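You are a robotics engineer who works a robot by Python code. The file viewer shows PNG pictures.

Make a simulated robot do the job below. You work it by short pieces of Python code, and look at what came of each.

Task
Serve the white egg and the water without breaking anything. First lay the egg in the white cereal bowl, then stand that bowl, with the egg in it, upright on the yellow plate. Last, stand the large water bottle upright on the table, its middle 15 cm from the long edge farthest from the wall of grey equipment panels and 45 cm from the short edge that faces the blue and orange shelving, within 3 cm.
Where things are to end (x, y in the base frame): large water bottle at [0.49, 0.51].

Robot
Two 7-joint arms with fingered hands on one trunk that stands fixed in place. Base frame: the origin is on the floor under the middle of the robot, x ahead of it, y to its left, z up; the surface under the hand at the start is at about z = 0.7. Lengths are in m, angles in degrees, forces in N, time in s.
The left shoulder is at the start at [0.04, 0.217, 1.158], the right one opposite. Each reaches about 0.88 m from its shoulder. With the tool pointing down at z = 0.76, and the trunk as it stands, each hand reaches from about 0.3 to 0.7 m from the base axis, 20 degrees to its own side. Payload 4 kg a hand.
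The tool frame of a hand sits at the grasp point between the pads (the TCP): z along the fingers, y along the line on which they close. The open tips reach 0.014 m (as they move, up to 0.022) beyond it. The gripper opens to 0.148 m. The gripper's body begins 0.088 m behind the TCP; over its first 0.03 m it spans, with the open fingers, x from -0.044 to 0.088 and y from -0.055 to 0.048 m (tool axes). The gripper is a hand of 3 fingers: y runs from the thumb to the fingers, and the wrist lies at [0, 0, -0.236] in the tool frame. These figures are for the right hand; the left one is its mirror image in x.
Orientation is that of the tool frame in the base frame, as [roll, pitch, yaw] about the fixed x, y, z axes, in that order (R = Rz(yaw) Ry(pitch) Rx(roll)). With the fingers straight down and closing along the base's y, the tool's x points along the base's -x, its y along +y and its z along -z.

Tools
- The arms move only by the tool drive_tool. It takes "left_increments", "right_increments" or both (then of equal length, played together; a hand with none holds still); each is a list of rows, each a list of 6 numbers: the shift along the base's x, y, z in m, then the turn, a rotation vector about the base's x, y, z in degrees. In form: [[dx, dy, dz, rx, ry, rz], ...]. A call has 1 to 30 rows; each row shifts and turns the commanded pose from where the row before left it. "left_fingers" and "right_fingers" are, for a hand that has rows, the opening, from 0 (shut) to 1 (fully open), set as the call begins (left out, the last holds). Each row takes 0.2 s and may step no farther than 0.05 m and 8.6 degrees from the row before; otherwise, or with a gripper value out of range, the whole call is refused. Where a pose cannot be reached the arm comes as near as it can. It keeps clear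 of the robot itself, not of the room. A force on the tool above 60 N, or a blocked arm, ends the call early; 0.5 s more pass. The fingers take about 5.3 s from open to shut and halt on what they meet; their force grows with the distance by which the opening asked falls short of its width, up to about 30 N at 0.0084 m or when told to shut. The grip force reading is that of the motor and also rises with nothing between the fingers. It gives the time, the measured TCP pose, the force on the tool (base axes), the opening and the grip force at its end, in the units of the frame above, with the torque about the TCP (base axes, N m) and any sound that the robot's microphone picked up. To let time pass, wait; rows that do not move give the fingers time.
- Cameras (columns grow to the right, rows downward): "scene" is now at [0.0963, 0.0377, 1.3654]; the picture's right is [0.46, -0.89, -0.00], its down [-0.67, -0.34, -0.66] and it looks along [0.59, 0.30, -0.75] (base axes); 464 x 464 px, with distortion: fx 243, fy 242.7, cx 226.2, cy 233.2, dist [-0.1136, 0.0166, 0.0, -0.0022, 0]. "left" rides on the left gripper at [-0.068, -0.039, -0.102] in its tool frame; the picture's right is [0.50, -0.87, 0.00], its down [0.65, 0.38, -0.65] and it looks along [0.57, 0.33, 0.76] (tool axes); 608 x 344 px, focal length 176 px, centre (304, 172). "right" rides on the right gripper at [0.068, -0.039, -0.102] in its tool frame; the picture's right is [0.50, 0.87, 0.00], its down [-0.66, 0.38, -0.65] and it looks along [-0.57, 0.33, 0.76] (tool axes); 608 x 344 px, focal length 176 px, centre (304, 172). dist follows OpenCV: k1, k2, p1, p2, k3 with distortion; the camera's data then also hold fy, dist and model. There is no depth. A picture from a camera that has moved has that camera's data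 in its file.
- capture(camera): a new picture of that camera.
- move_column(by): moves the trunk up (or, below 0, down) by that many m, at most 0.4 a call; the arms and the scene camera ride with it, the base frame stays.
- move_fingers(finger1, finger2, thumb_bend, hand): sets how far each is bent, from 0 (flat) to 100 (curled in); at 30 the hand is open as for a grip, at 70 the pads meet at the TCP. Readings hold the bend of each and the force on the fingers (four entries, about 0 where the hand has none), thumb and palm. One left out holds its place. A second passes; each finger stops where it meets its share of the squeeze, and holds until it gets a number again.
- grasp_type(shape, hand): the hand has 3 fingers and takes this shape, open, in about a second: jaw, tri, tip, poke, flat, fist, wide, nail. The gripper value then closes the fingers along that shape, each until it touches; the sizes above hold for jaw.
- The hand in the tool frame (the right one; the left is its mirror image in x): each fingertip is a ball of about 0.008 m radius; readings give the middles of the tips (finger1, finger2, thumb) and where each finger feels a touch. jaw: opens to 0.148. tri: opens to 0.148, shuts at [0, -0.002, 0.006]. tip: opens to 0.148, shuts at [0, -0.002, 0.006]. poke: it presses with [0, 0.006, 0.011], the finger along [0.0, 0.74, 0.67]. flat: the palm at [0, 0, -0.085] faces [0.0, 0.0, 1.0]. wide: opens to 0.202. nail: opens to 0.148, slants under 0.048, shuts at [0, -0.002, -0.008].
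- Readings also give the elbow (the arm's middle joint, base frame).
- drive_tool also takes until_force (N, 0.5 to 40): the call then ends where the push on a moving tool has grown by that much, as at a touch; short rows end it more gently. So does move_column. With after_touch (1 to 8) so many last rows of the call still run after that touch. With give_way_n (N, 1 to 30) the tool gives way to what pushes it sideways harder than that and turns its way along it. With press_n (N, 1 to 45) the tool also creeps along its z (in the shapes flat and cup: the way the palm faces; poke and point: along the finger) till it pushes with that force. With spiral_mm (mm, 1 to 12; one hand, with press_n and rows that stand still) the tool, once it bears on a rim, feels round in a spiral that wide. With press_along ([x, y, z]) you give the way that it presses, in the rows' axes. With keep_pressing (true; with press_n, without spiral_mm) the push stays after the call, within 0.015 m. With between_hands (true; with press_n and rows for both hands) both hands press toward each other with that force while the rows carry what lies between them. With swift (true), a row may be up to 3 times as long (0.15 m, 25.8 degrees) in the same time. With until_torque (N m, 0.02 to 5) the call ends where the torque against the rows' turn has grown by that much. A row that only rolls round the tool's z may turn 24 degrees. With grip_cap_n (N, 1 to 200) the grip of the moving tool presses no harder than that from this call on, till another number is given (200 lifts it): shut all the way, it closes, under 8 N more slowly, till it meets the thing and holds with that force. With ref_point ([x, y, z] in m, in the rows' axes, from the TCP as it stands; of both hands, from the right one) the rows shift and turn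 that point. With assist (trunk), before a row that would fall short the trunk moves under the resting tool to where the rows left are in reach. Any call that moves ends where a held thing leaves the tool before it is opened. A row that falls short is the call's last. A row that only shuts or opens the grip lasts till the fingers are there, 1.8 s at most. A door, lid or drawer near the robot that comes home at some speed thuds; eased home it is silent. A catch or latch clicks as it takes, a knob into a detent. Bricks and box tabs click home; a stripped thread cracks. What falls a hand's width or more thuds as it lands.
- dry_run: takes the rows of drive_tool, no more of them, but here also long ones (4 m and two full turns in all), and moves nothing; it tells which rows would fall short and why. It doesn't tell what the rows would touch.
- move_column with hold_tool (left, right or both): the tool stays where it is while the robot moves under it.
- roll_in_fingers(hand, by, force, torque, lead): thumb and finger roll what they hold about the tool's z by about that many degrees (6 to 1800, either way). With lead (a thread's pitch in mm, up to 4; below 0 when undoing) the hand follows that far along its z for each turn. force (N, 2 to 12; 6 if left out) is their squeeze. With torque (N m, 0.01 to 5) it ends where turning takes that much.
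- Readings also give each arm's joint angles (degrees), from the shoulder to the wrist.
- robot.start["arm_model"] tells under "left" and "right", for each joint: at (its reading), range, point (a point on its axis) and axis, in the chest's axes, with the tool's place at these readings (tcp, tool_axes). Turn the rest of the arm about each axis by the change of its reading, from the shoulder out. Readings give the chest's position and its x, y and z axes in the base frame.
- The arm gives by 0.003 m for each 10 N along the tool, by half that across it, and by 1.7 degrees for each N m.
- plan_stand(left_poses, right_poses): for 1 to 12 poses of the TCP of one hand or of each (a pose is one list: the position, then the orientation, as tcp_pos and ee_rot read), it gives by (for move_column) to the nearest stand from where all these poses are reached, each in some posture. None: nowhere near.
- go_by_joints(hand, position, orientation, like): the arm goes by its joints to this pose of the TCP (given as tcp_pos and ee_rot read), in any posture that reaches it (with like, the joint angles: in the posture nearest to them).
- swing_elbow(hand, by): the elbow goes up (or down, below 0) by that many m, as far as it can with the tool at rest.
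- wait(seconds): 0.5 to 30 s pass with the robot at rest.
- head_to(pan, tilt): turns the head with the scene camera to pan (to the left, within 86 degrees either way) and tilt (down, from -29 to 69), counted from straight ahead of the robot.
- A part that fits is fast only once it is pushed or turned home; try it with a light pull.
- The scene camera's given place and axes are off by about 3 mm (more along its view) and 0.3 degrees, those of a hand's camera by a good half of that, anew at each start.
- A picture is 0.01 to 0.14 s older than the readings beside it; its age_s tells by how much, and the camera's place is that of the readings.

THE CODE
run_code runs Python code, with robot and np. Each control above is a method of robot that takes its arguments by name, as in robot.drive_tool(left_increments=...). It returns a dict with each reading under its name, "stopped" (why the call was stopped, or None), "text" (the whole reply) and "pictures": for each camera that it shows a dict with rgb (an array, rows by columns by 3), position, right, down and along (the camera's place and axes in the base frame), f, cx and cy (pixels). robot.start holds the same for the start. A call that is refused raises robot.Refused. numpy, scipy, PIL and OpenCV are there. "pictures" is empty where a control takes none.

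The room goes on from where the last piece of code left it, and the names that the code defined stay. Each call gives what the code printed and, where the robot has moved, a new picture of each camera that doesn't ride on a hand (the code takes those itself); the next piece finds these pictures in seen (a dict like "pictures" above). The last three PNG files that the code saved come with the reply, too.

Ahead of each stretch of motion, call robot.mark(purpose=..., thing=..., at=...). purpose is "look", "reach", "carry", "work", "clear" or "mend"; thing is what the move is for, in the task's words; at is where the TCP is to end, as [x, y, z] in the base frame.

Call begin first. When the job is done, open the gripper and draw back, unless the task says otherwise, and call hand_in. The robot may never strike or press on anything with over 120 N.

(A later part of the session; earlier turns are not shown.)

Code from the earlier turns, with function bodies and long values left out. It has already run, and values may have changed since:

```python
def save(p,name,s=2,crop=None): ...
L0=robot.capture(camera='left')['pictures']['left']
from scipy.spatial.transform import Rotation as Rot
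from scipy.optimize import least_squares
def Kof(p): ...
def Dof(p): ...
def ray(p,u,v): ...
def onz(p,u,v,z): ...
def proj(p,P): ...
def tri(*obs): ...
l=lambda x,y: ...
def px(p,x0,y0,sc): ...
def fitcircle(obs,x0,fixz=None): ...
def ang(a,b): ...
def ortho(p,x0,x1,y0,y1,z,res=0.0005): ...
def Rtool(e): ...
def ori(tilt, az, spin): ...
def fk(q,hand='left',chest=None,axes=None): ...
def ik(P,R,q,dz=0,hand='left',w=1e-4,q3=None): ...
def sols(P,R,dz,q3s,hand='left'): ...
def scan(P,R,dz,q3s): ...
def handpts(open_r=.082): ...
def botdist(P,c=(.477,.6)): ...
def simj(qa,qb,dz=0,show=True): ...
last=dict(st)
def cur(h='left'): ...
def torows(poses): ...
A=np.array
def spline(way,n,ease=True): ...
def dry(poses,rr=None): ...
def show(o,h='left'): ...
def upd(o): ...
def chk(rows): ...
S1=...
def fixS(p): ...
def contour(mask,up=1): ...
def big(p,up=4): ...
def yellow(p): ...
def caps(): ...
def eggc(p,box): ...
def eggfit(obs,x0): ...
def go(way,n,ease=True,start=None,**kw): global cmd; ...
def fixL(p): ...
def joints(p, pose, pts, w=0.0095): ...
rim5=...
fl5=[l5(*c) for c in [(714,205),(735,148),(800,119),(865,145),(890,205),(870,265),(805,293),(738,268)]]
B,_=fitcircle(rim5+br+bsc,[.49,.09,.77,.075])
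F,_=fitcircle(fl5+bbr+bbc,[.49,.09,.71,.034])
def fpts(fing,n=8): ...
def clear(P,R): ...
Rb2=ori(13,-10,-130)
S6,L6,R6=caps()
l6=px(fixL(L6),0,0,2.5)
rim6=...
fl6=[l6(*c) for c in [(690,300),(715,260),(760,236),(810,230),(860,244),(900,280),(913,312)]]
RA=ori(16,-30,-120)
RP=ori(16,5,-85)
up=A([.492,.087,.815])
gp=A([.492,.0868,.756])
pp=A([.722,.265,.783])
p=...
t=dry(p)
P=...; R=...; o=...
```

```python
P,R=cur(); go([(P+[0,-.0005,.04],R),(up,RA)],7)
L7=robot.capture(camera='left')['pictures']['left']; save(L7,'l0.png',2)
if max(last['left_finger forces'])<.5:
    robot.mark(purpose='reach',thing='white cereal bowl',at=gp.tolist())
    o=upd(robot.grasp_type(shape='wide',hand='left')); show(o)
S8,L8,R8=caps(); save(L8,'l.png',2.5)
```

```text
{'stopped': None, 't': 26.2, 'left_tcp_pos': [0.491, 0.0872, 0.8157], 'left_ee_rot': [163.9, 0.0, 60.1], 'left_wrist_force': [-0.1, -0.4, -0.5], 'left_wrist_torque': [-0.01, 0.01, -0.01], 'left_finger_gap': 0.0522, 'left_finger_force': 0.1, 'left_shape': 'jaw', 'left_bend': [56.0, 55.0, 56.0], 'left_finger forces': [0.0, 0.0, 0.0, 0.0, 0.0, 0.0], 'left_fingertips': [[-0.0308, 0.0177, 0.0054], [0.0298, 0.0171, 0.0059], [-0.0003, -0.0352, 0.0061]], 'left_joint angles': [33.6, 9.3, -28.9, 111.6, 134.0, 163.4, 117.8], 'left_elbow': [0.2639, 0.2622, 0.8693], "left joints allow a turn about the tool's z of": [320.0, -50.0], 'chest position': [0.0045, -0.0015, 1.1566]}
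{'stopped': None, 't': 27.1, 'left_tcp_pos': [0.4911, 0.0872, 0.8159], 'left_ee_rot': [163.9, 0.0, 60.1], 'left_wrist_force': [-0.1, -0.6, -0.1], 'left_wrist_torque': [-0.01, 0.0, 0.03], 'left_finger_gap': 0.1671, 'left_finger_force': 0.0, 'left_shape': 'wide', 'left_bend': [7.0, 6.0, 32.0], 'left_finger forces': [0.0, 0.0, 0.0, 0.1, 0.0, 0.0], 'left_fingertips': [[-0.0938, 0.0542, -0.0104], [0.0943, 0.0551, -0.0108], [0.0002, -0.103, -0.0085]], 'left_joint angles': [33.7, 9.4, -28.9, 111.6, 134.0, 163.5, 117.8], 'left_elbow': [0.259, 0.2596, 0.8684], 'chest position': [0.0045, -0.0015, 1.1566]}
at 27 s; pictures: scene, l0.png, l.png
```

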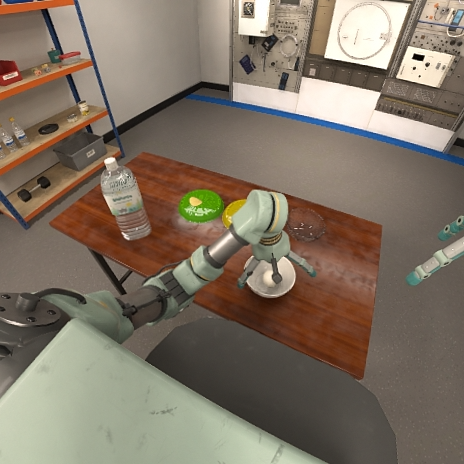

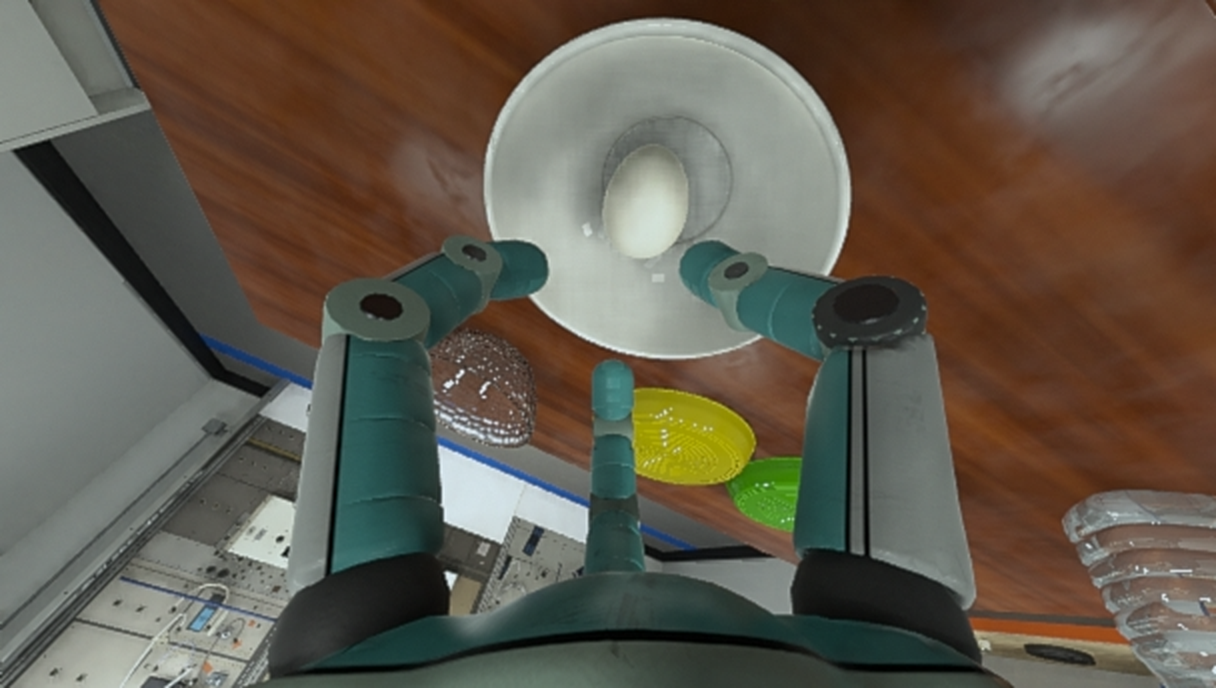

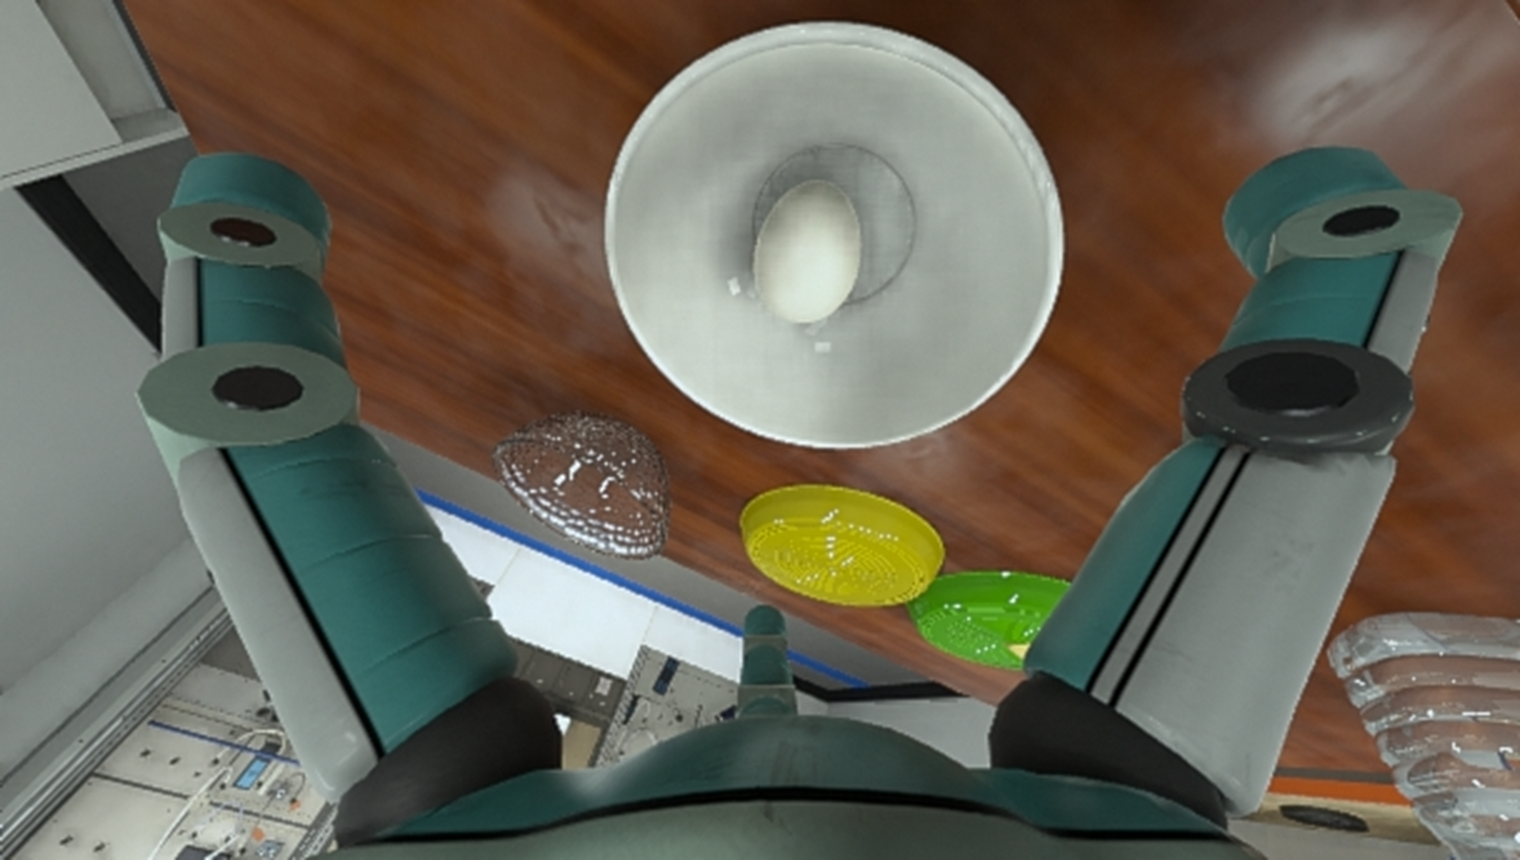

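```python
l8=px(fixL(L8),0,0,2.5)
rim8=[l8(*c) for c in [(605,235),(620,160),(665,90),(740,40),(830,21),(920,38),(1000,92),(1048,165),(1064,245),(1045,325),(990,395),(920,437),(840,449),(750,433),(675,385),(622,315)]]
B8,sd=fitcircle(rim8,B,.7706); print(B8,sd,fitcircle(rim8+rim6,B))
print(joints(L8,cur(),[(257,387),(243,231),(1293,383),(1360,220)]))
P,R=cur()
gp=A([B8[0],B8[1],.7706])+RA.apply([0,0,.0175]); print(gp)
# where the rim (2 mm under its top) meets each finger's plane
th=np.radians(np.arange(0,360,.5)); rimT=RA.inv().apply(np.c_[B8[0]+.0755*np.cos(th),B8[1]+.0755*np.sin(th),np.full(len(th),.768)]-gp)
for a in (150,30,-90):
    i=np.argmin(np.abs((np.degrees(np.arctan2(rimT[:,1],rimT[:,0]))-a+180)%360-180)); print(a,np.hypot(*rimT[i,:2]),rimT[i,2])
robot.mark(purpose='reach',thing='white cereal bowl',at=gp.tolist())
go([(gp,RA)],6,start=cmd)
S9,L9,R9=caps(); save(L9,'l.png',2.5); save(S9,'s.png',10,(215,215,325,325))
```

```text
[ 0.488   0.09   -1.9909  0.0754] 0.0004351095689304944 (array([0.4887, 0.089 , 0.7707, 0.0751]), np.float64(0.0011016505071652393))
[[ 0.0774 -0.0599]
 [ 0.0973 -0.0337]
 [ 0.0775 -0.0591]
 [ 0.1018 -0.036 ]]
[0.4921 0.0876 0.7538]
150 0.07435171974274193 -0.004127200319426093
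30 0.074351719742742 -0.004127200319426069
-90 0.07329191516846725 -0.03581133995474388
{'stopped': None, 't': 29.2, 'left_tcp_pos': [0.4907, 0.0875, 0.7548], 'left_ee_rot': [163.9, 0.0, 60.1], 'left_wrist_force': [0.3, -0.1, 0.9], 'left_wrist_torque': [-0.01, 0.03, 0.02], 'left_finger_gap': 0.1978, 'left_finger_force': 0.0, 'left_shape': 'wide', 'left_bend': [7.0, 5.0, 0.0], 'left_finger forces': [0.0, 0.0, 0.1, 0.1, 0.0, 0.1], 'left_fingertips': [[-0.0927, 0.0542, -0.0097], [0.0951, 0.0552, -0.0123], [0.0004, -0.1072, -0.0122]], 'left_joint angles': [23.9, 1.3, -19.7, 106.5, 134.2, 146.3, 116.8], 'left_elbow': [0.2149, 0.2149, 0.8353], "left joints allow a turn about the tool's z of": [320.0, 0.0], 'chest position': [0.0043, -0.0017, 1.1561]}
at 29 s; pictures: scene, l.png, s.png
```

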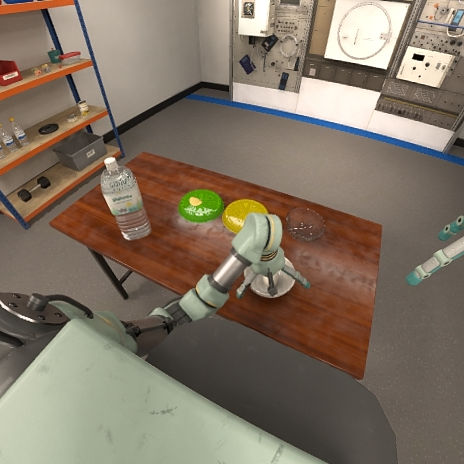

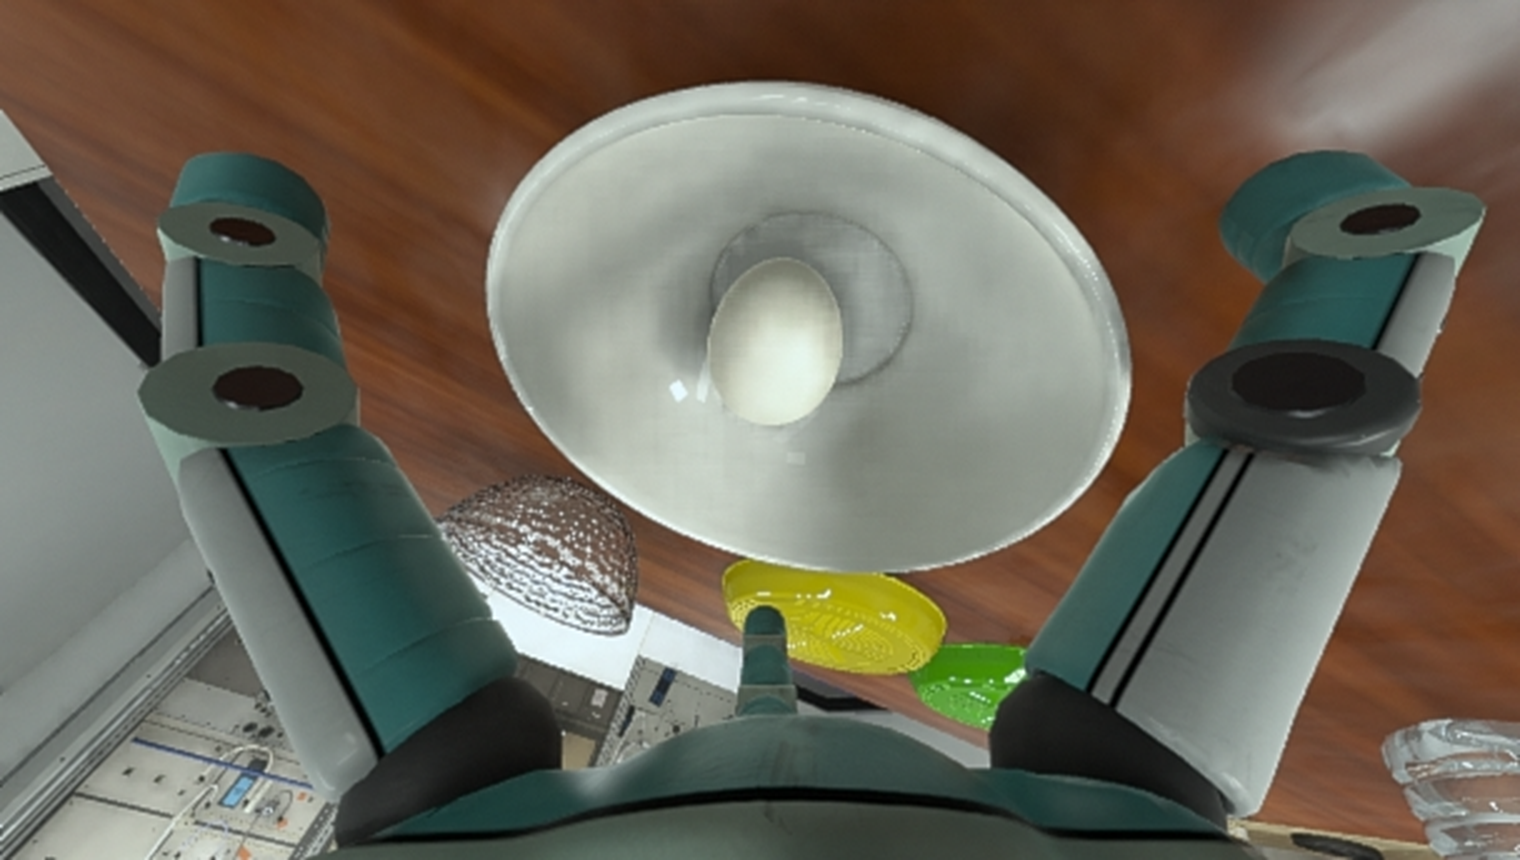

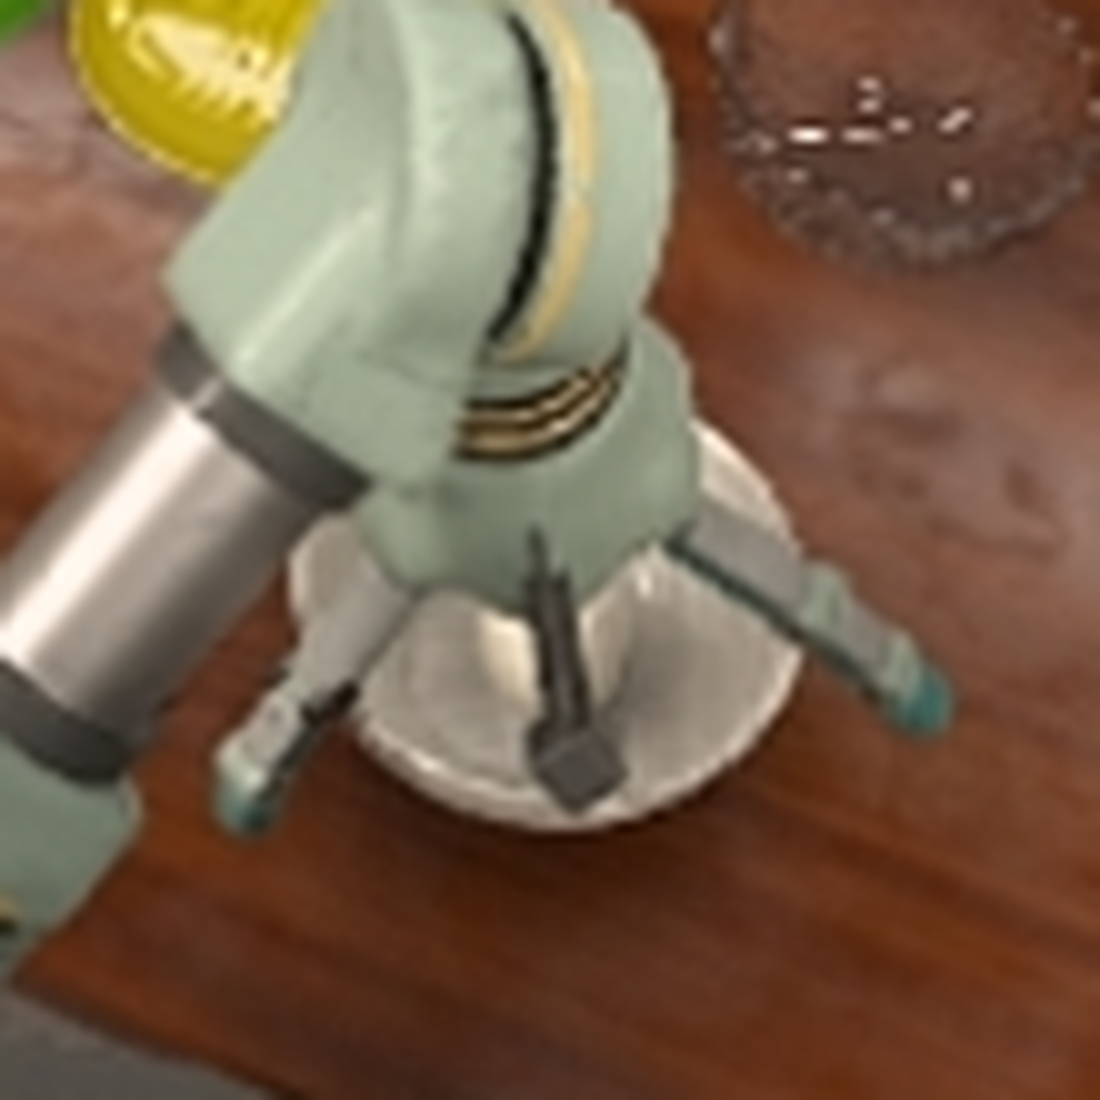

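```python
o=upd(robot.drive_tool(left_increments=[[0]*6],left_fingers=.83,grip_cap_n=12)); show(o)
P,R=cur(); T=R.apply(A(o['left_fingertips']))+P; print(T,np.linalg.norm(T[:,:2]-B8[:2],axis=1))
L9=robot.capture(camera='left')['pictures']['left']; save(L9,'l.png',2.5)
```

```text
{'stopped': None, 't': 31.3, 'left_tcp_pos': [0.4906, 0.0874, 0.7547], 'left_ee_rot': [163.9, 0.0, 60.1], 'left_wrist_force': [0.4, 0.5, 0.7], 'left_mean force': [-0.32, -0.09, -0.03], 'left_wrist_torque': [0.0, 0.02, -0.01], 'left_finger_gap': 0.1681, 'left_finger_force': 0.0, 'left_shape': 'wide', 'left_bend': [22.0, 23.0, 15.0], 'left_finger forces': [0.0, 0.0, 0.1, 0.0, 0.0, 0.0], 'left_fingertips': [[-0.0789, 0.0458, -0.0002], [0.0789, 0.0462, -0.0007], [-0.0001, -0.0925, 0.0014]], 'left_joint angles': [23.8, 1.3, -19.7, 106.5, 134.2, 146.2, 116.8], 'left_elbow': [0.2149, 0.2149, 0.8353], "left joints allow a turn about the tool's z of": [320.0, 0.0], 'chest position': [0.0043, -0.0017, 1.1561]}
[[ 0.4894 -0.0029  0.7676]
 [ 0.5682  0.1338  0.7682]
 [ 0.4138  0.1314  0.7277]] [0.0929 0.0915 0.0849]
at 32 s; pictures: scene, l.png
```

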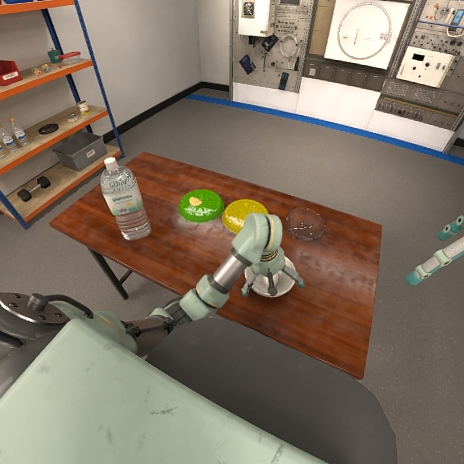

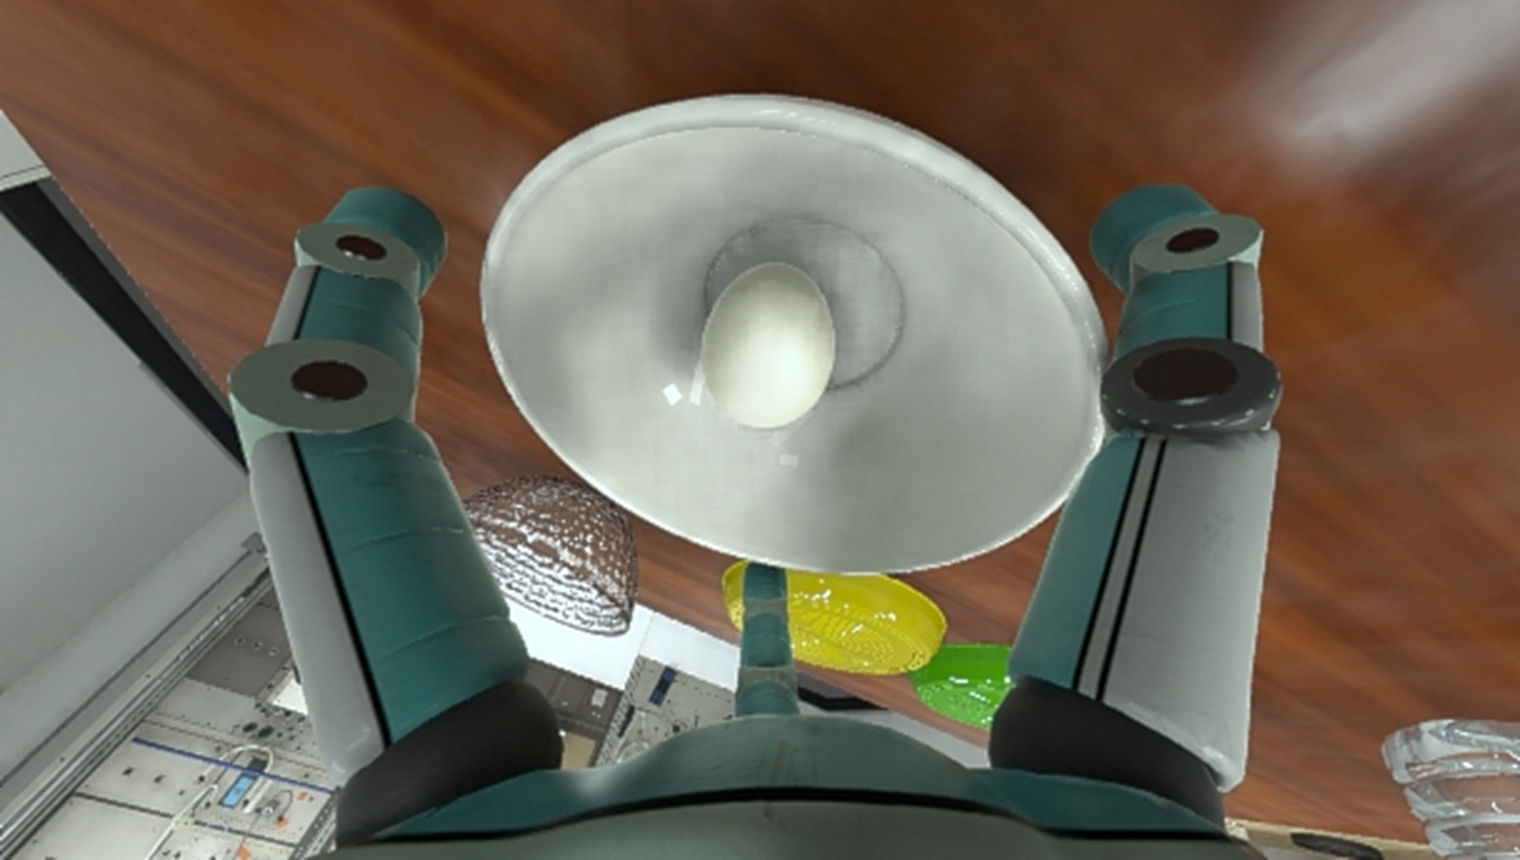

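```python
o=upd(robot.drive_tool(left_increments=[[.001,-.0005,-.001,0,0,0]]+[[0]*6]*5,left_fingers=0,grip_cap_n=14)); show(o)
P,R=cur(); T=R.apply(A(o['left_fingertips']))+P; print(T,[None if t is None else R.apply(t)+P for t in o.get('left_touch',[])])
S10,L10,R10=caps(); save(L10,'l.png',2.5); save(S10,'s.png',10,(215,215,325,325))
```

```text
{'stopped': None, 't': 33.4, 'left_tcp_pos': [0.4922, 0.0875, 0.7547], 'left_ee_rot': [163.7, 0.0, 60.1], 'left_wrist_force': [0.1, 0.3, 1.3], 'left_mean force': [-0.53, 0.36, 0.71], 'left_wrist_torque': [-0.05, -0.17, 0.0], 'left_finger_gap': 0.1443, 'left_finger_force': 14.3, 'left_shape': 'wide', 'left_bend': [32.0, 30.0, 32.0], 'left_finger forces': [15.5, 15.6, 0.1, 0.0, 15.3, 0.0], 'left_fingertips': [[-0.068, 0.0402, 0.0072], [0.0707, 0.0404, 0.0052], [-0.0005, -0.0822, 0.0041]], 'left_touch': [[-0.0628, 0.037, -0.003], [0.0661, 0.038, -0.0031], [-0.0003, -0.0685, -0.0343]], 'left_joint angles': [23.8, 1.1, -19.4, 106.4, 134.3, 145.8, 116.8], 'left_elbow': [0.2113, 0.2105, 0.8349], "left joints allow a turn about the tool's z of": [320.0, 0.0], 'chest position': [0.0041, -0.0017, 1.1561]}
[[0.4935 0.0083 0.7591]
 [0.5623 0.1287 0.761 ]
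 [0.4246 0.1258 0.7277]] [array([0.491 , 0.0158, 0.768 ]), array([0.556 , 0.1271, 0.7683]), array([0.4267, 0.1248, 0.7684])]
at 33 s; pictures: scene, l.png, s.png
```

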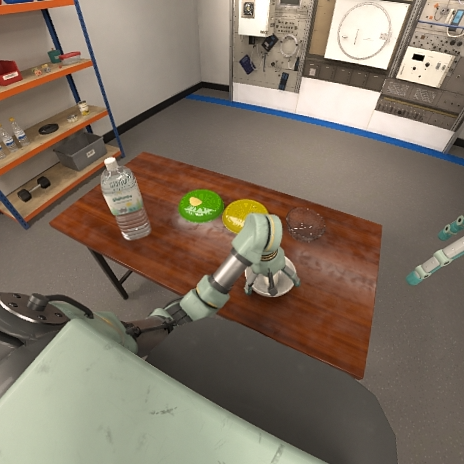

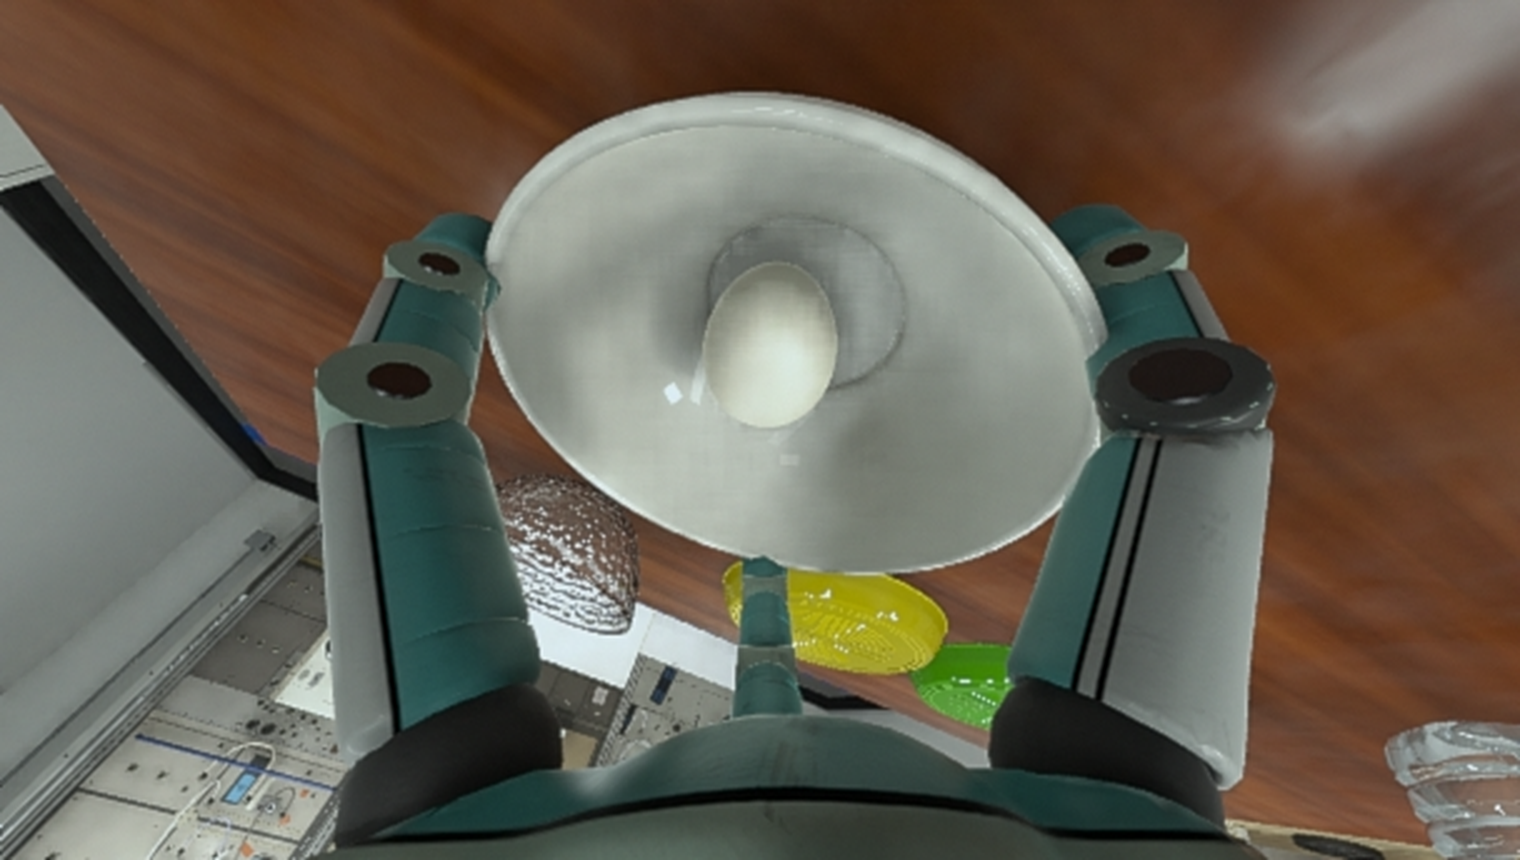

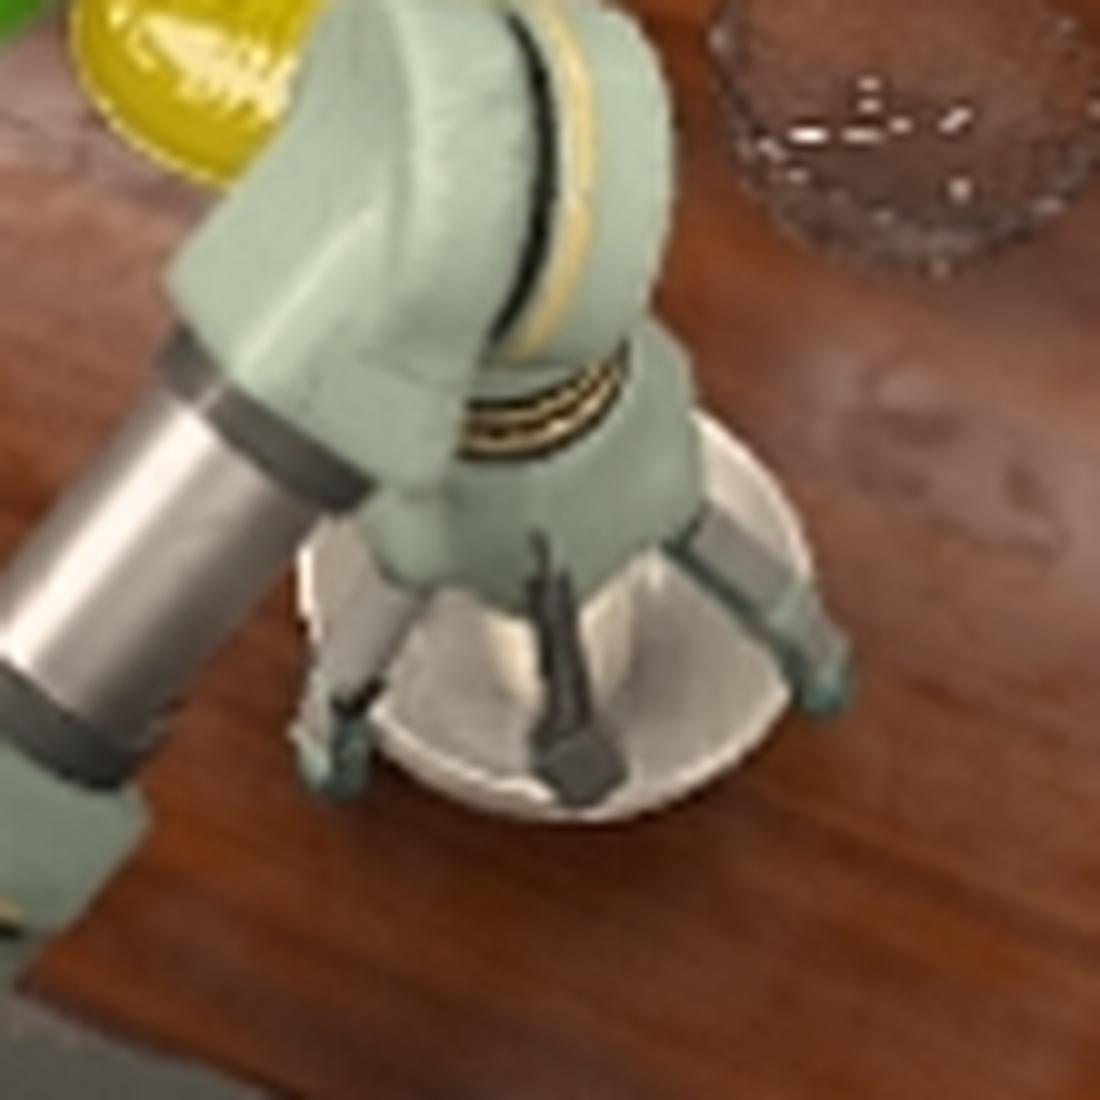

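```python
Pgr,Rgr=cur(); TT=Rgr.apply(A(last['left_touch']))+Pgr
f=least_squares(lambda c:np.linalg.norm(TT[:,:2]-c[:2],axis=1)-c[2],[.49,.09,.075]); print(f.x)
bowl_t=Rgr.inv().apply(A([f.x[0],f.x[1],.70])-Pgr)
robot.mark(purpose='carry',thing='white cereal bowl',at=[.722,.265,.781])
o=upd(robot.drive_tool(left_increments=[[0,0,.003,0,0,0],[0,0,.005,0,0,0],[0,0,.005,0,0,0],[0,0,.003,0,0,0]])); show(o)
S11,L11,R11=caps(); save(L11,'l.png',2.5)
```

```text
[0.492  0.0898 0.0741]
{'stopped': None, 't': 34.8, 'left_tcp_pos': [0.4924, 0.0873, 0.7694], 'left_ee_rot': [163.8, -0.1, 60.1], 'left_wrist_force': [0.2, 0.6, -4.0], 'left_wrist_torque': [0.04, -0.01, -0.01], 'left_finger_gap': 0.1443, 'left_finger_force': 14.3, 'left_shape': 'wide', 'left_bend': [32.0, 30.0, 32.0], 'left_finger forces': [16.4, 16.7, 0.0, 0.0, 12.6, 0.0], 'left_fingertips': [[-0.068, 0.0402, 0.0072], [0.0705, 0.0418, 0.0062], [-0.0005, -0.0822, 0.0041]], 'left_touch': [[-0.0635, 0.0368, -0.0032], [0.0641, 0.0381, -0.0011], [-0.0002, -0.0687, -0.0339]], 'left_joint angles': [26.0, 2.9, -21.6, 107.8, 133.2, 150.9, 116.2], 'left_elbow': [0.2229, 0.2242, 0.8409], "left joints allow a turn about the tool's z of": [320.0, -20.0], 'chest position': [0.0048, -0.0016, 1.1561]}
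at 35 s; pictures: scene, l.png
```

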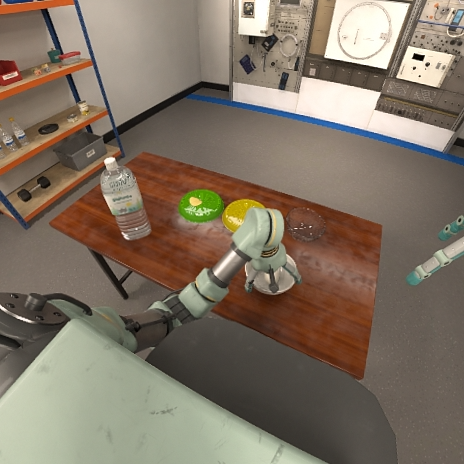

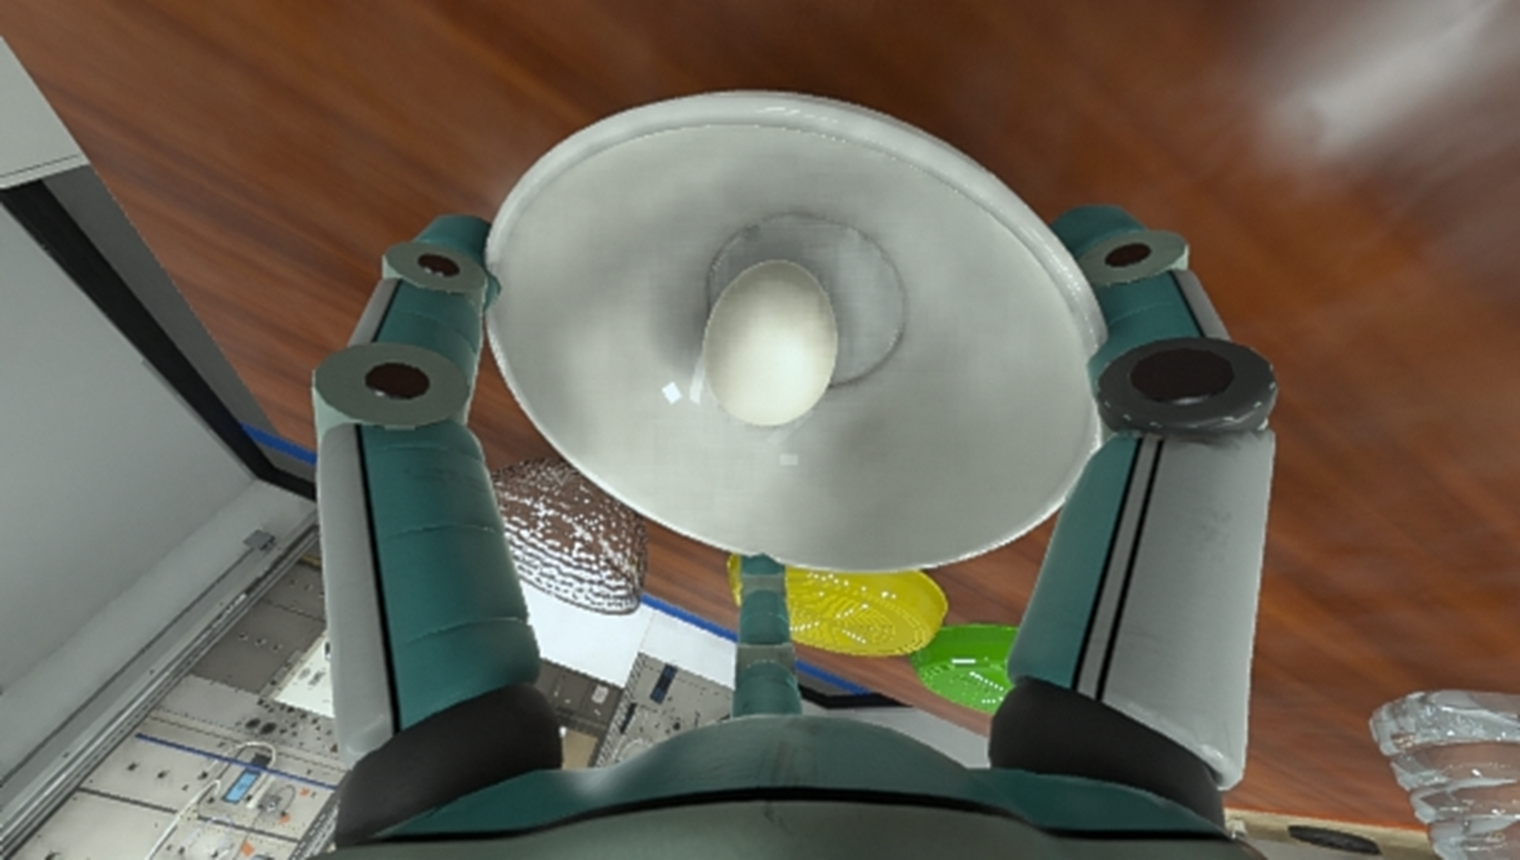

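```python
P,R=cur(); yaw=lambda a:Rot.from_euler('z',a,degrees=True)
Rpl=yaw(35)*R; Ppl=A([.721,.265,.741])-Rpl.apply(bowl_t); print(Ppl)
go([(A([.515,.122,.79]),yaw(5)*R),(A([.59,.2,.805]),yaw(18)*R),(A([.69,.255,.804]),yaw(32)*R),(Ppl,Rpl)],18)
S12,L12,R12=caps(); save(L12,'l.png',2.5); save(S12,'s.png',8,(170,140,330,280))
```

```text
[0.7226 0.2631 0.7957]
{'stopped': None, 't': 39.7, 'left_tcp_pos': [0.7224, 0.2629, 0.7967], 'left_ee_rot': [163.6, 0.0, 95.1], 'left_wrist_force': [-0.4, 0.2, -3.7], 'left_wrist_torque': [0.03, -0.05, -0.02], 'left_finger_gap': 0.1443, 'left_finger_force': 14.1, 'left_shape': 'wide', 'left_bend': [32.0, 30.0, 32.0], 'left_finger forces': [15.8, 15.8, 0.0, 0.0, 8.0, 0.1], 'left_fingertips': [[-0.068, 0.0402, 0.0072], [0.0698, 0.0411, 0.0053], [-0.0005, -0.0833, 0.0037]], 'left_touch': [[-0.0623, 0.0369, -0.0027], [0.065, 0.0379, -0.0015], [0.0004, -0.0676, -0.0347]], 'left_joint angles': [61.5, -0.4, 14.6, 39.1, 137.3, 99.8, 145.5], 'left_elbow': [0.3736, 0.2205, 1.0093], "left joints allow a turn about the tool's z of": [330.0, -30.0], 'chest position': [0.007, -0.0003, 1.1572]}
at 40 s; pictures: scene, l.png, s.png
```

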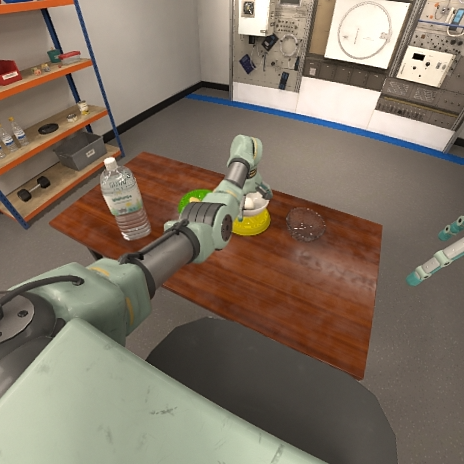

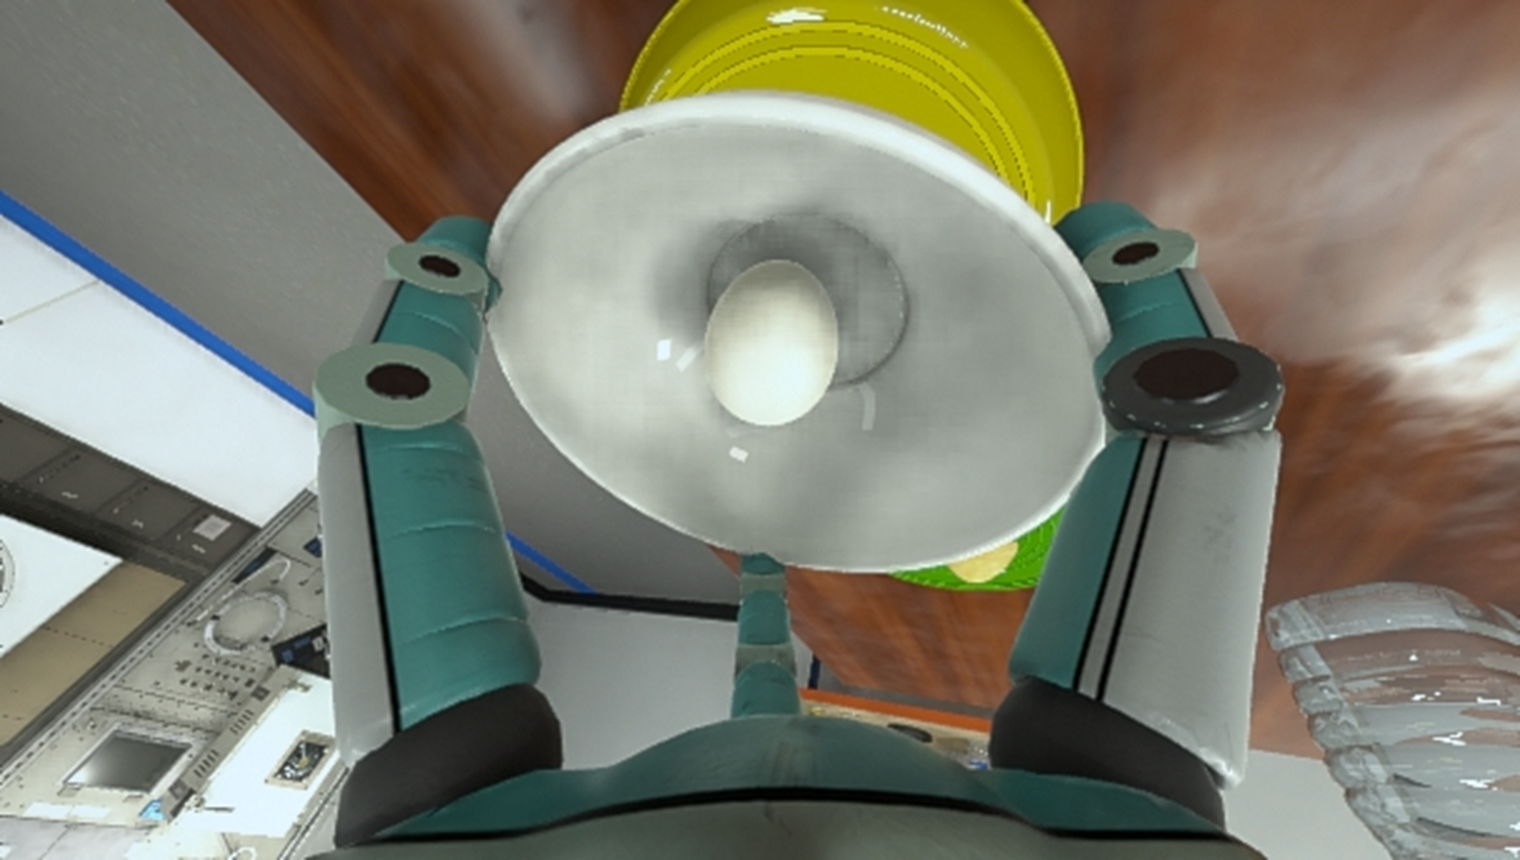

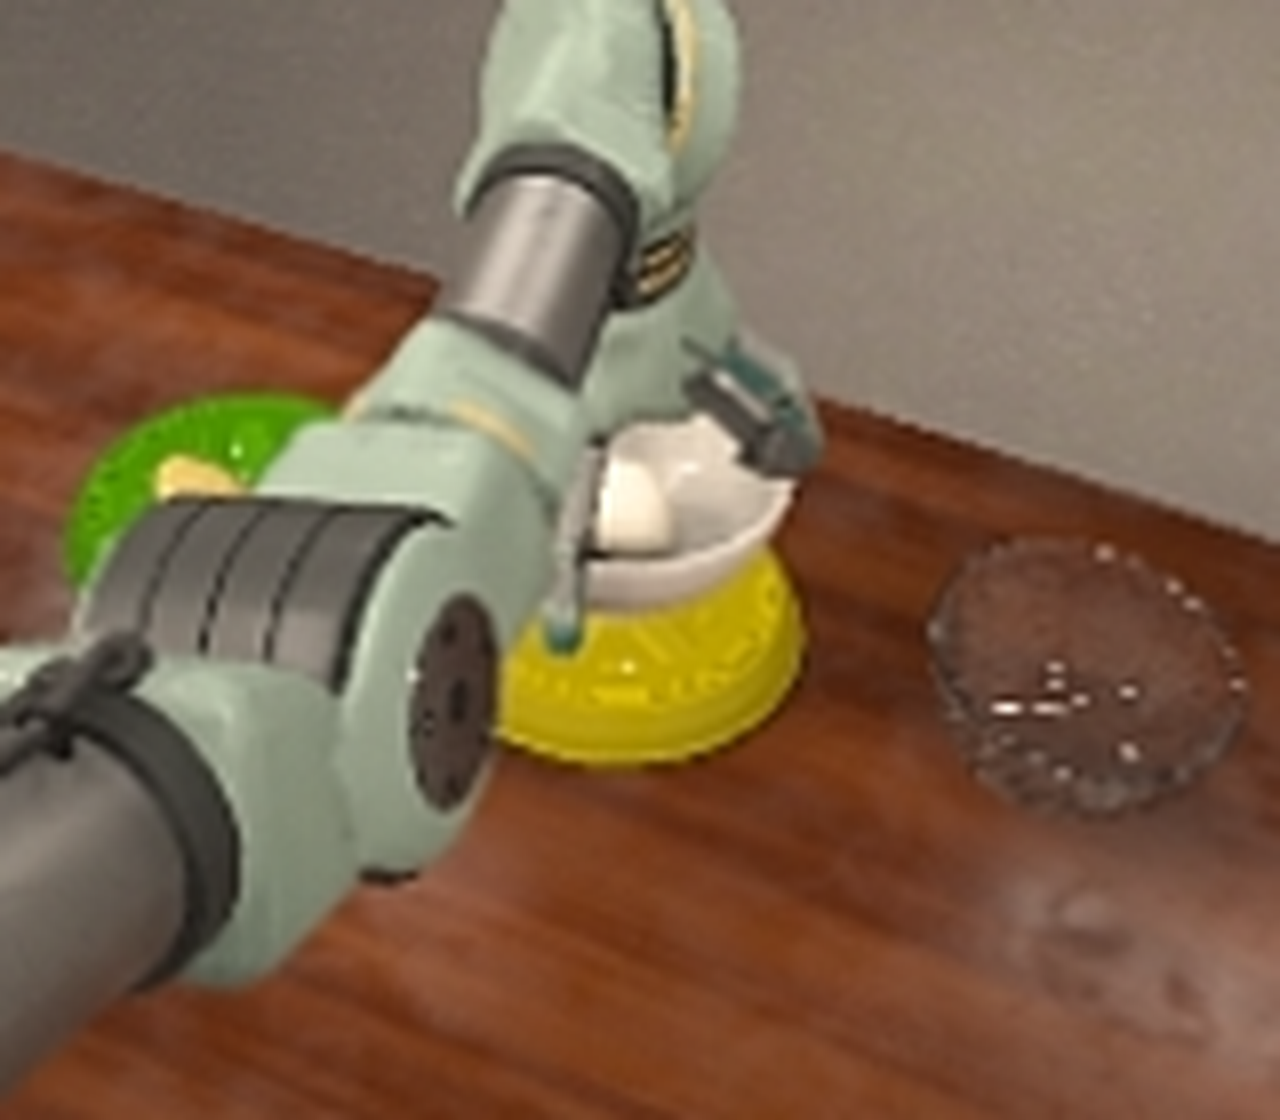

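```python
l12=px(fixL(L12),0,0,2.5)
print(fitcircle([l12(*c) for c in [(620,105),(637,55),(675,3),(1025,3),(1060,55),(1080,120),(1083,190)]],[.72,.26,.7,.093],.701))
o=upd(robot.drive_tool(left_increments=[[0,0,-.003,0,0,0]]*3+[[0,0,-.002,0,0,0]]*8,until_force=3.5)); show(o)
```

```text
(array([0.7268, 0.2681, 0.6959, 0.0952]), np.float64(0.0002245532498537344))
{'stopped': "stopped in row 9 (left hand): the force on the tool changed by as much as was asked; the commanded pose now lies on the row's line, as far along as the tool got", 't': 42.1, 'left_tcp_pos': [0.7224, 0.2632, 0.7808], 'left_ee_rot': [163.5, -0.1, 95.1], 'left_wrist_force': [-0.5, 0.3, -2.1], 'left_wrist_torque': [0.0, -0.03, -0.01], 'left_finger_gap': 0.1443, 'left_finger_force': 13.9, 'left_shape': 'wide', 'left_bend': [32.0, 30.0, 32.0], 'left_finger forces': [16.0, 16.0, 0.0, 0.0, 7.8, 0.0], 'left_fingertips': [[-0.068, 0.0402, 0.0072], [0.0703, 0.0421, 0.006], [-0.0005, -0.0833, 0.0037]], 'left_touch': [[-0.063, 0.0372, -0.0031], [0.0653, 0.0372, -0.002], [0.0005, -0.0673, -0.0356]], 'left_joint angles': [61.3, -0.6, 16.1, 36.5, 137.7, 95.8, 147.1], 'left_elbow': [0.3719, 0.2217, 1.0096], "left joints allow a turn about the tool's z of": [330.0, -30.0], 'chest position': [0.0067, -0.0004, 1.1572], 'stopped in row 9 (left hand)': "the force on the tool changed by as much as was asked; the commanded pose now lies on the row's line, as far along as the tool got"}
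at 42 s; pictures: scene
```

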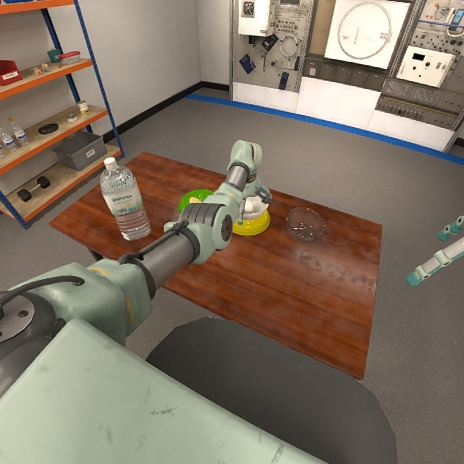

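```python
robot.mark(purpose='clear',thing='white cereal bowl',at=[.722,.263,.95])
o=upd(robot.drive_tool(left_increments=[[0,0,-.0006,0,0,0]]+[[0]*6]*4,left_fingers=.97)); show(o)
S13,L13,R13=caps(); save(L13,'l.png',2)
save(L0,'a.png',8,(0,0,170,130)); save(S1,'b.png',16,(90,148,150,208))
```

```text
{'stopped': None, 't': 44.2, 'left_tcp_pos': [0.7231, 0.2635, 0.7791], 'left_ee_rot': [163.6, -0.1, 95.1], 'left_wrist_force': [-0.3, 0.1, 0.2], 'left_mean force': [-0.04, -0.14, 0.22], 'left_wrist_torque': [-0.02, 0.03, 0.0], 'left_finger_gap': 0.1961, 'left_finger_force': 0.1, 'left_shape': 'wide', 'left_bend': [9.0, 9.0, 2.0], 'left_finger forces': [0.0, 0.0, 0.0, 0.1, 0.1, 0.0], 'left_fingertips': [[-0.0915, 0.0534, -0.0095], [0.0918, 0.0534, -0.0087], [-0.0004, -0.1055, -0.012]], 'left_joint angles': [61.3, -0.6, 16.2, 36.3, 137.8, 95.5, 147.1], 'left_elbow': [0.3742, 0.221, 1.0057], "left joints allow a turn about the tool's z of": [330.0, -30.0], 'chest position': [0.0061, 0.0003, 1.1572]}
at 44 s; pictures: scene, l.png, a.png, b.png
```

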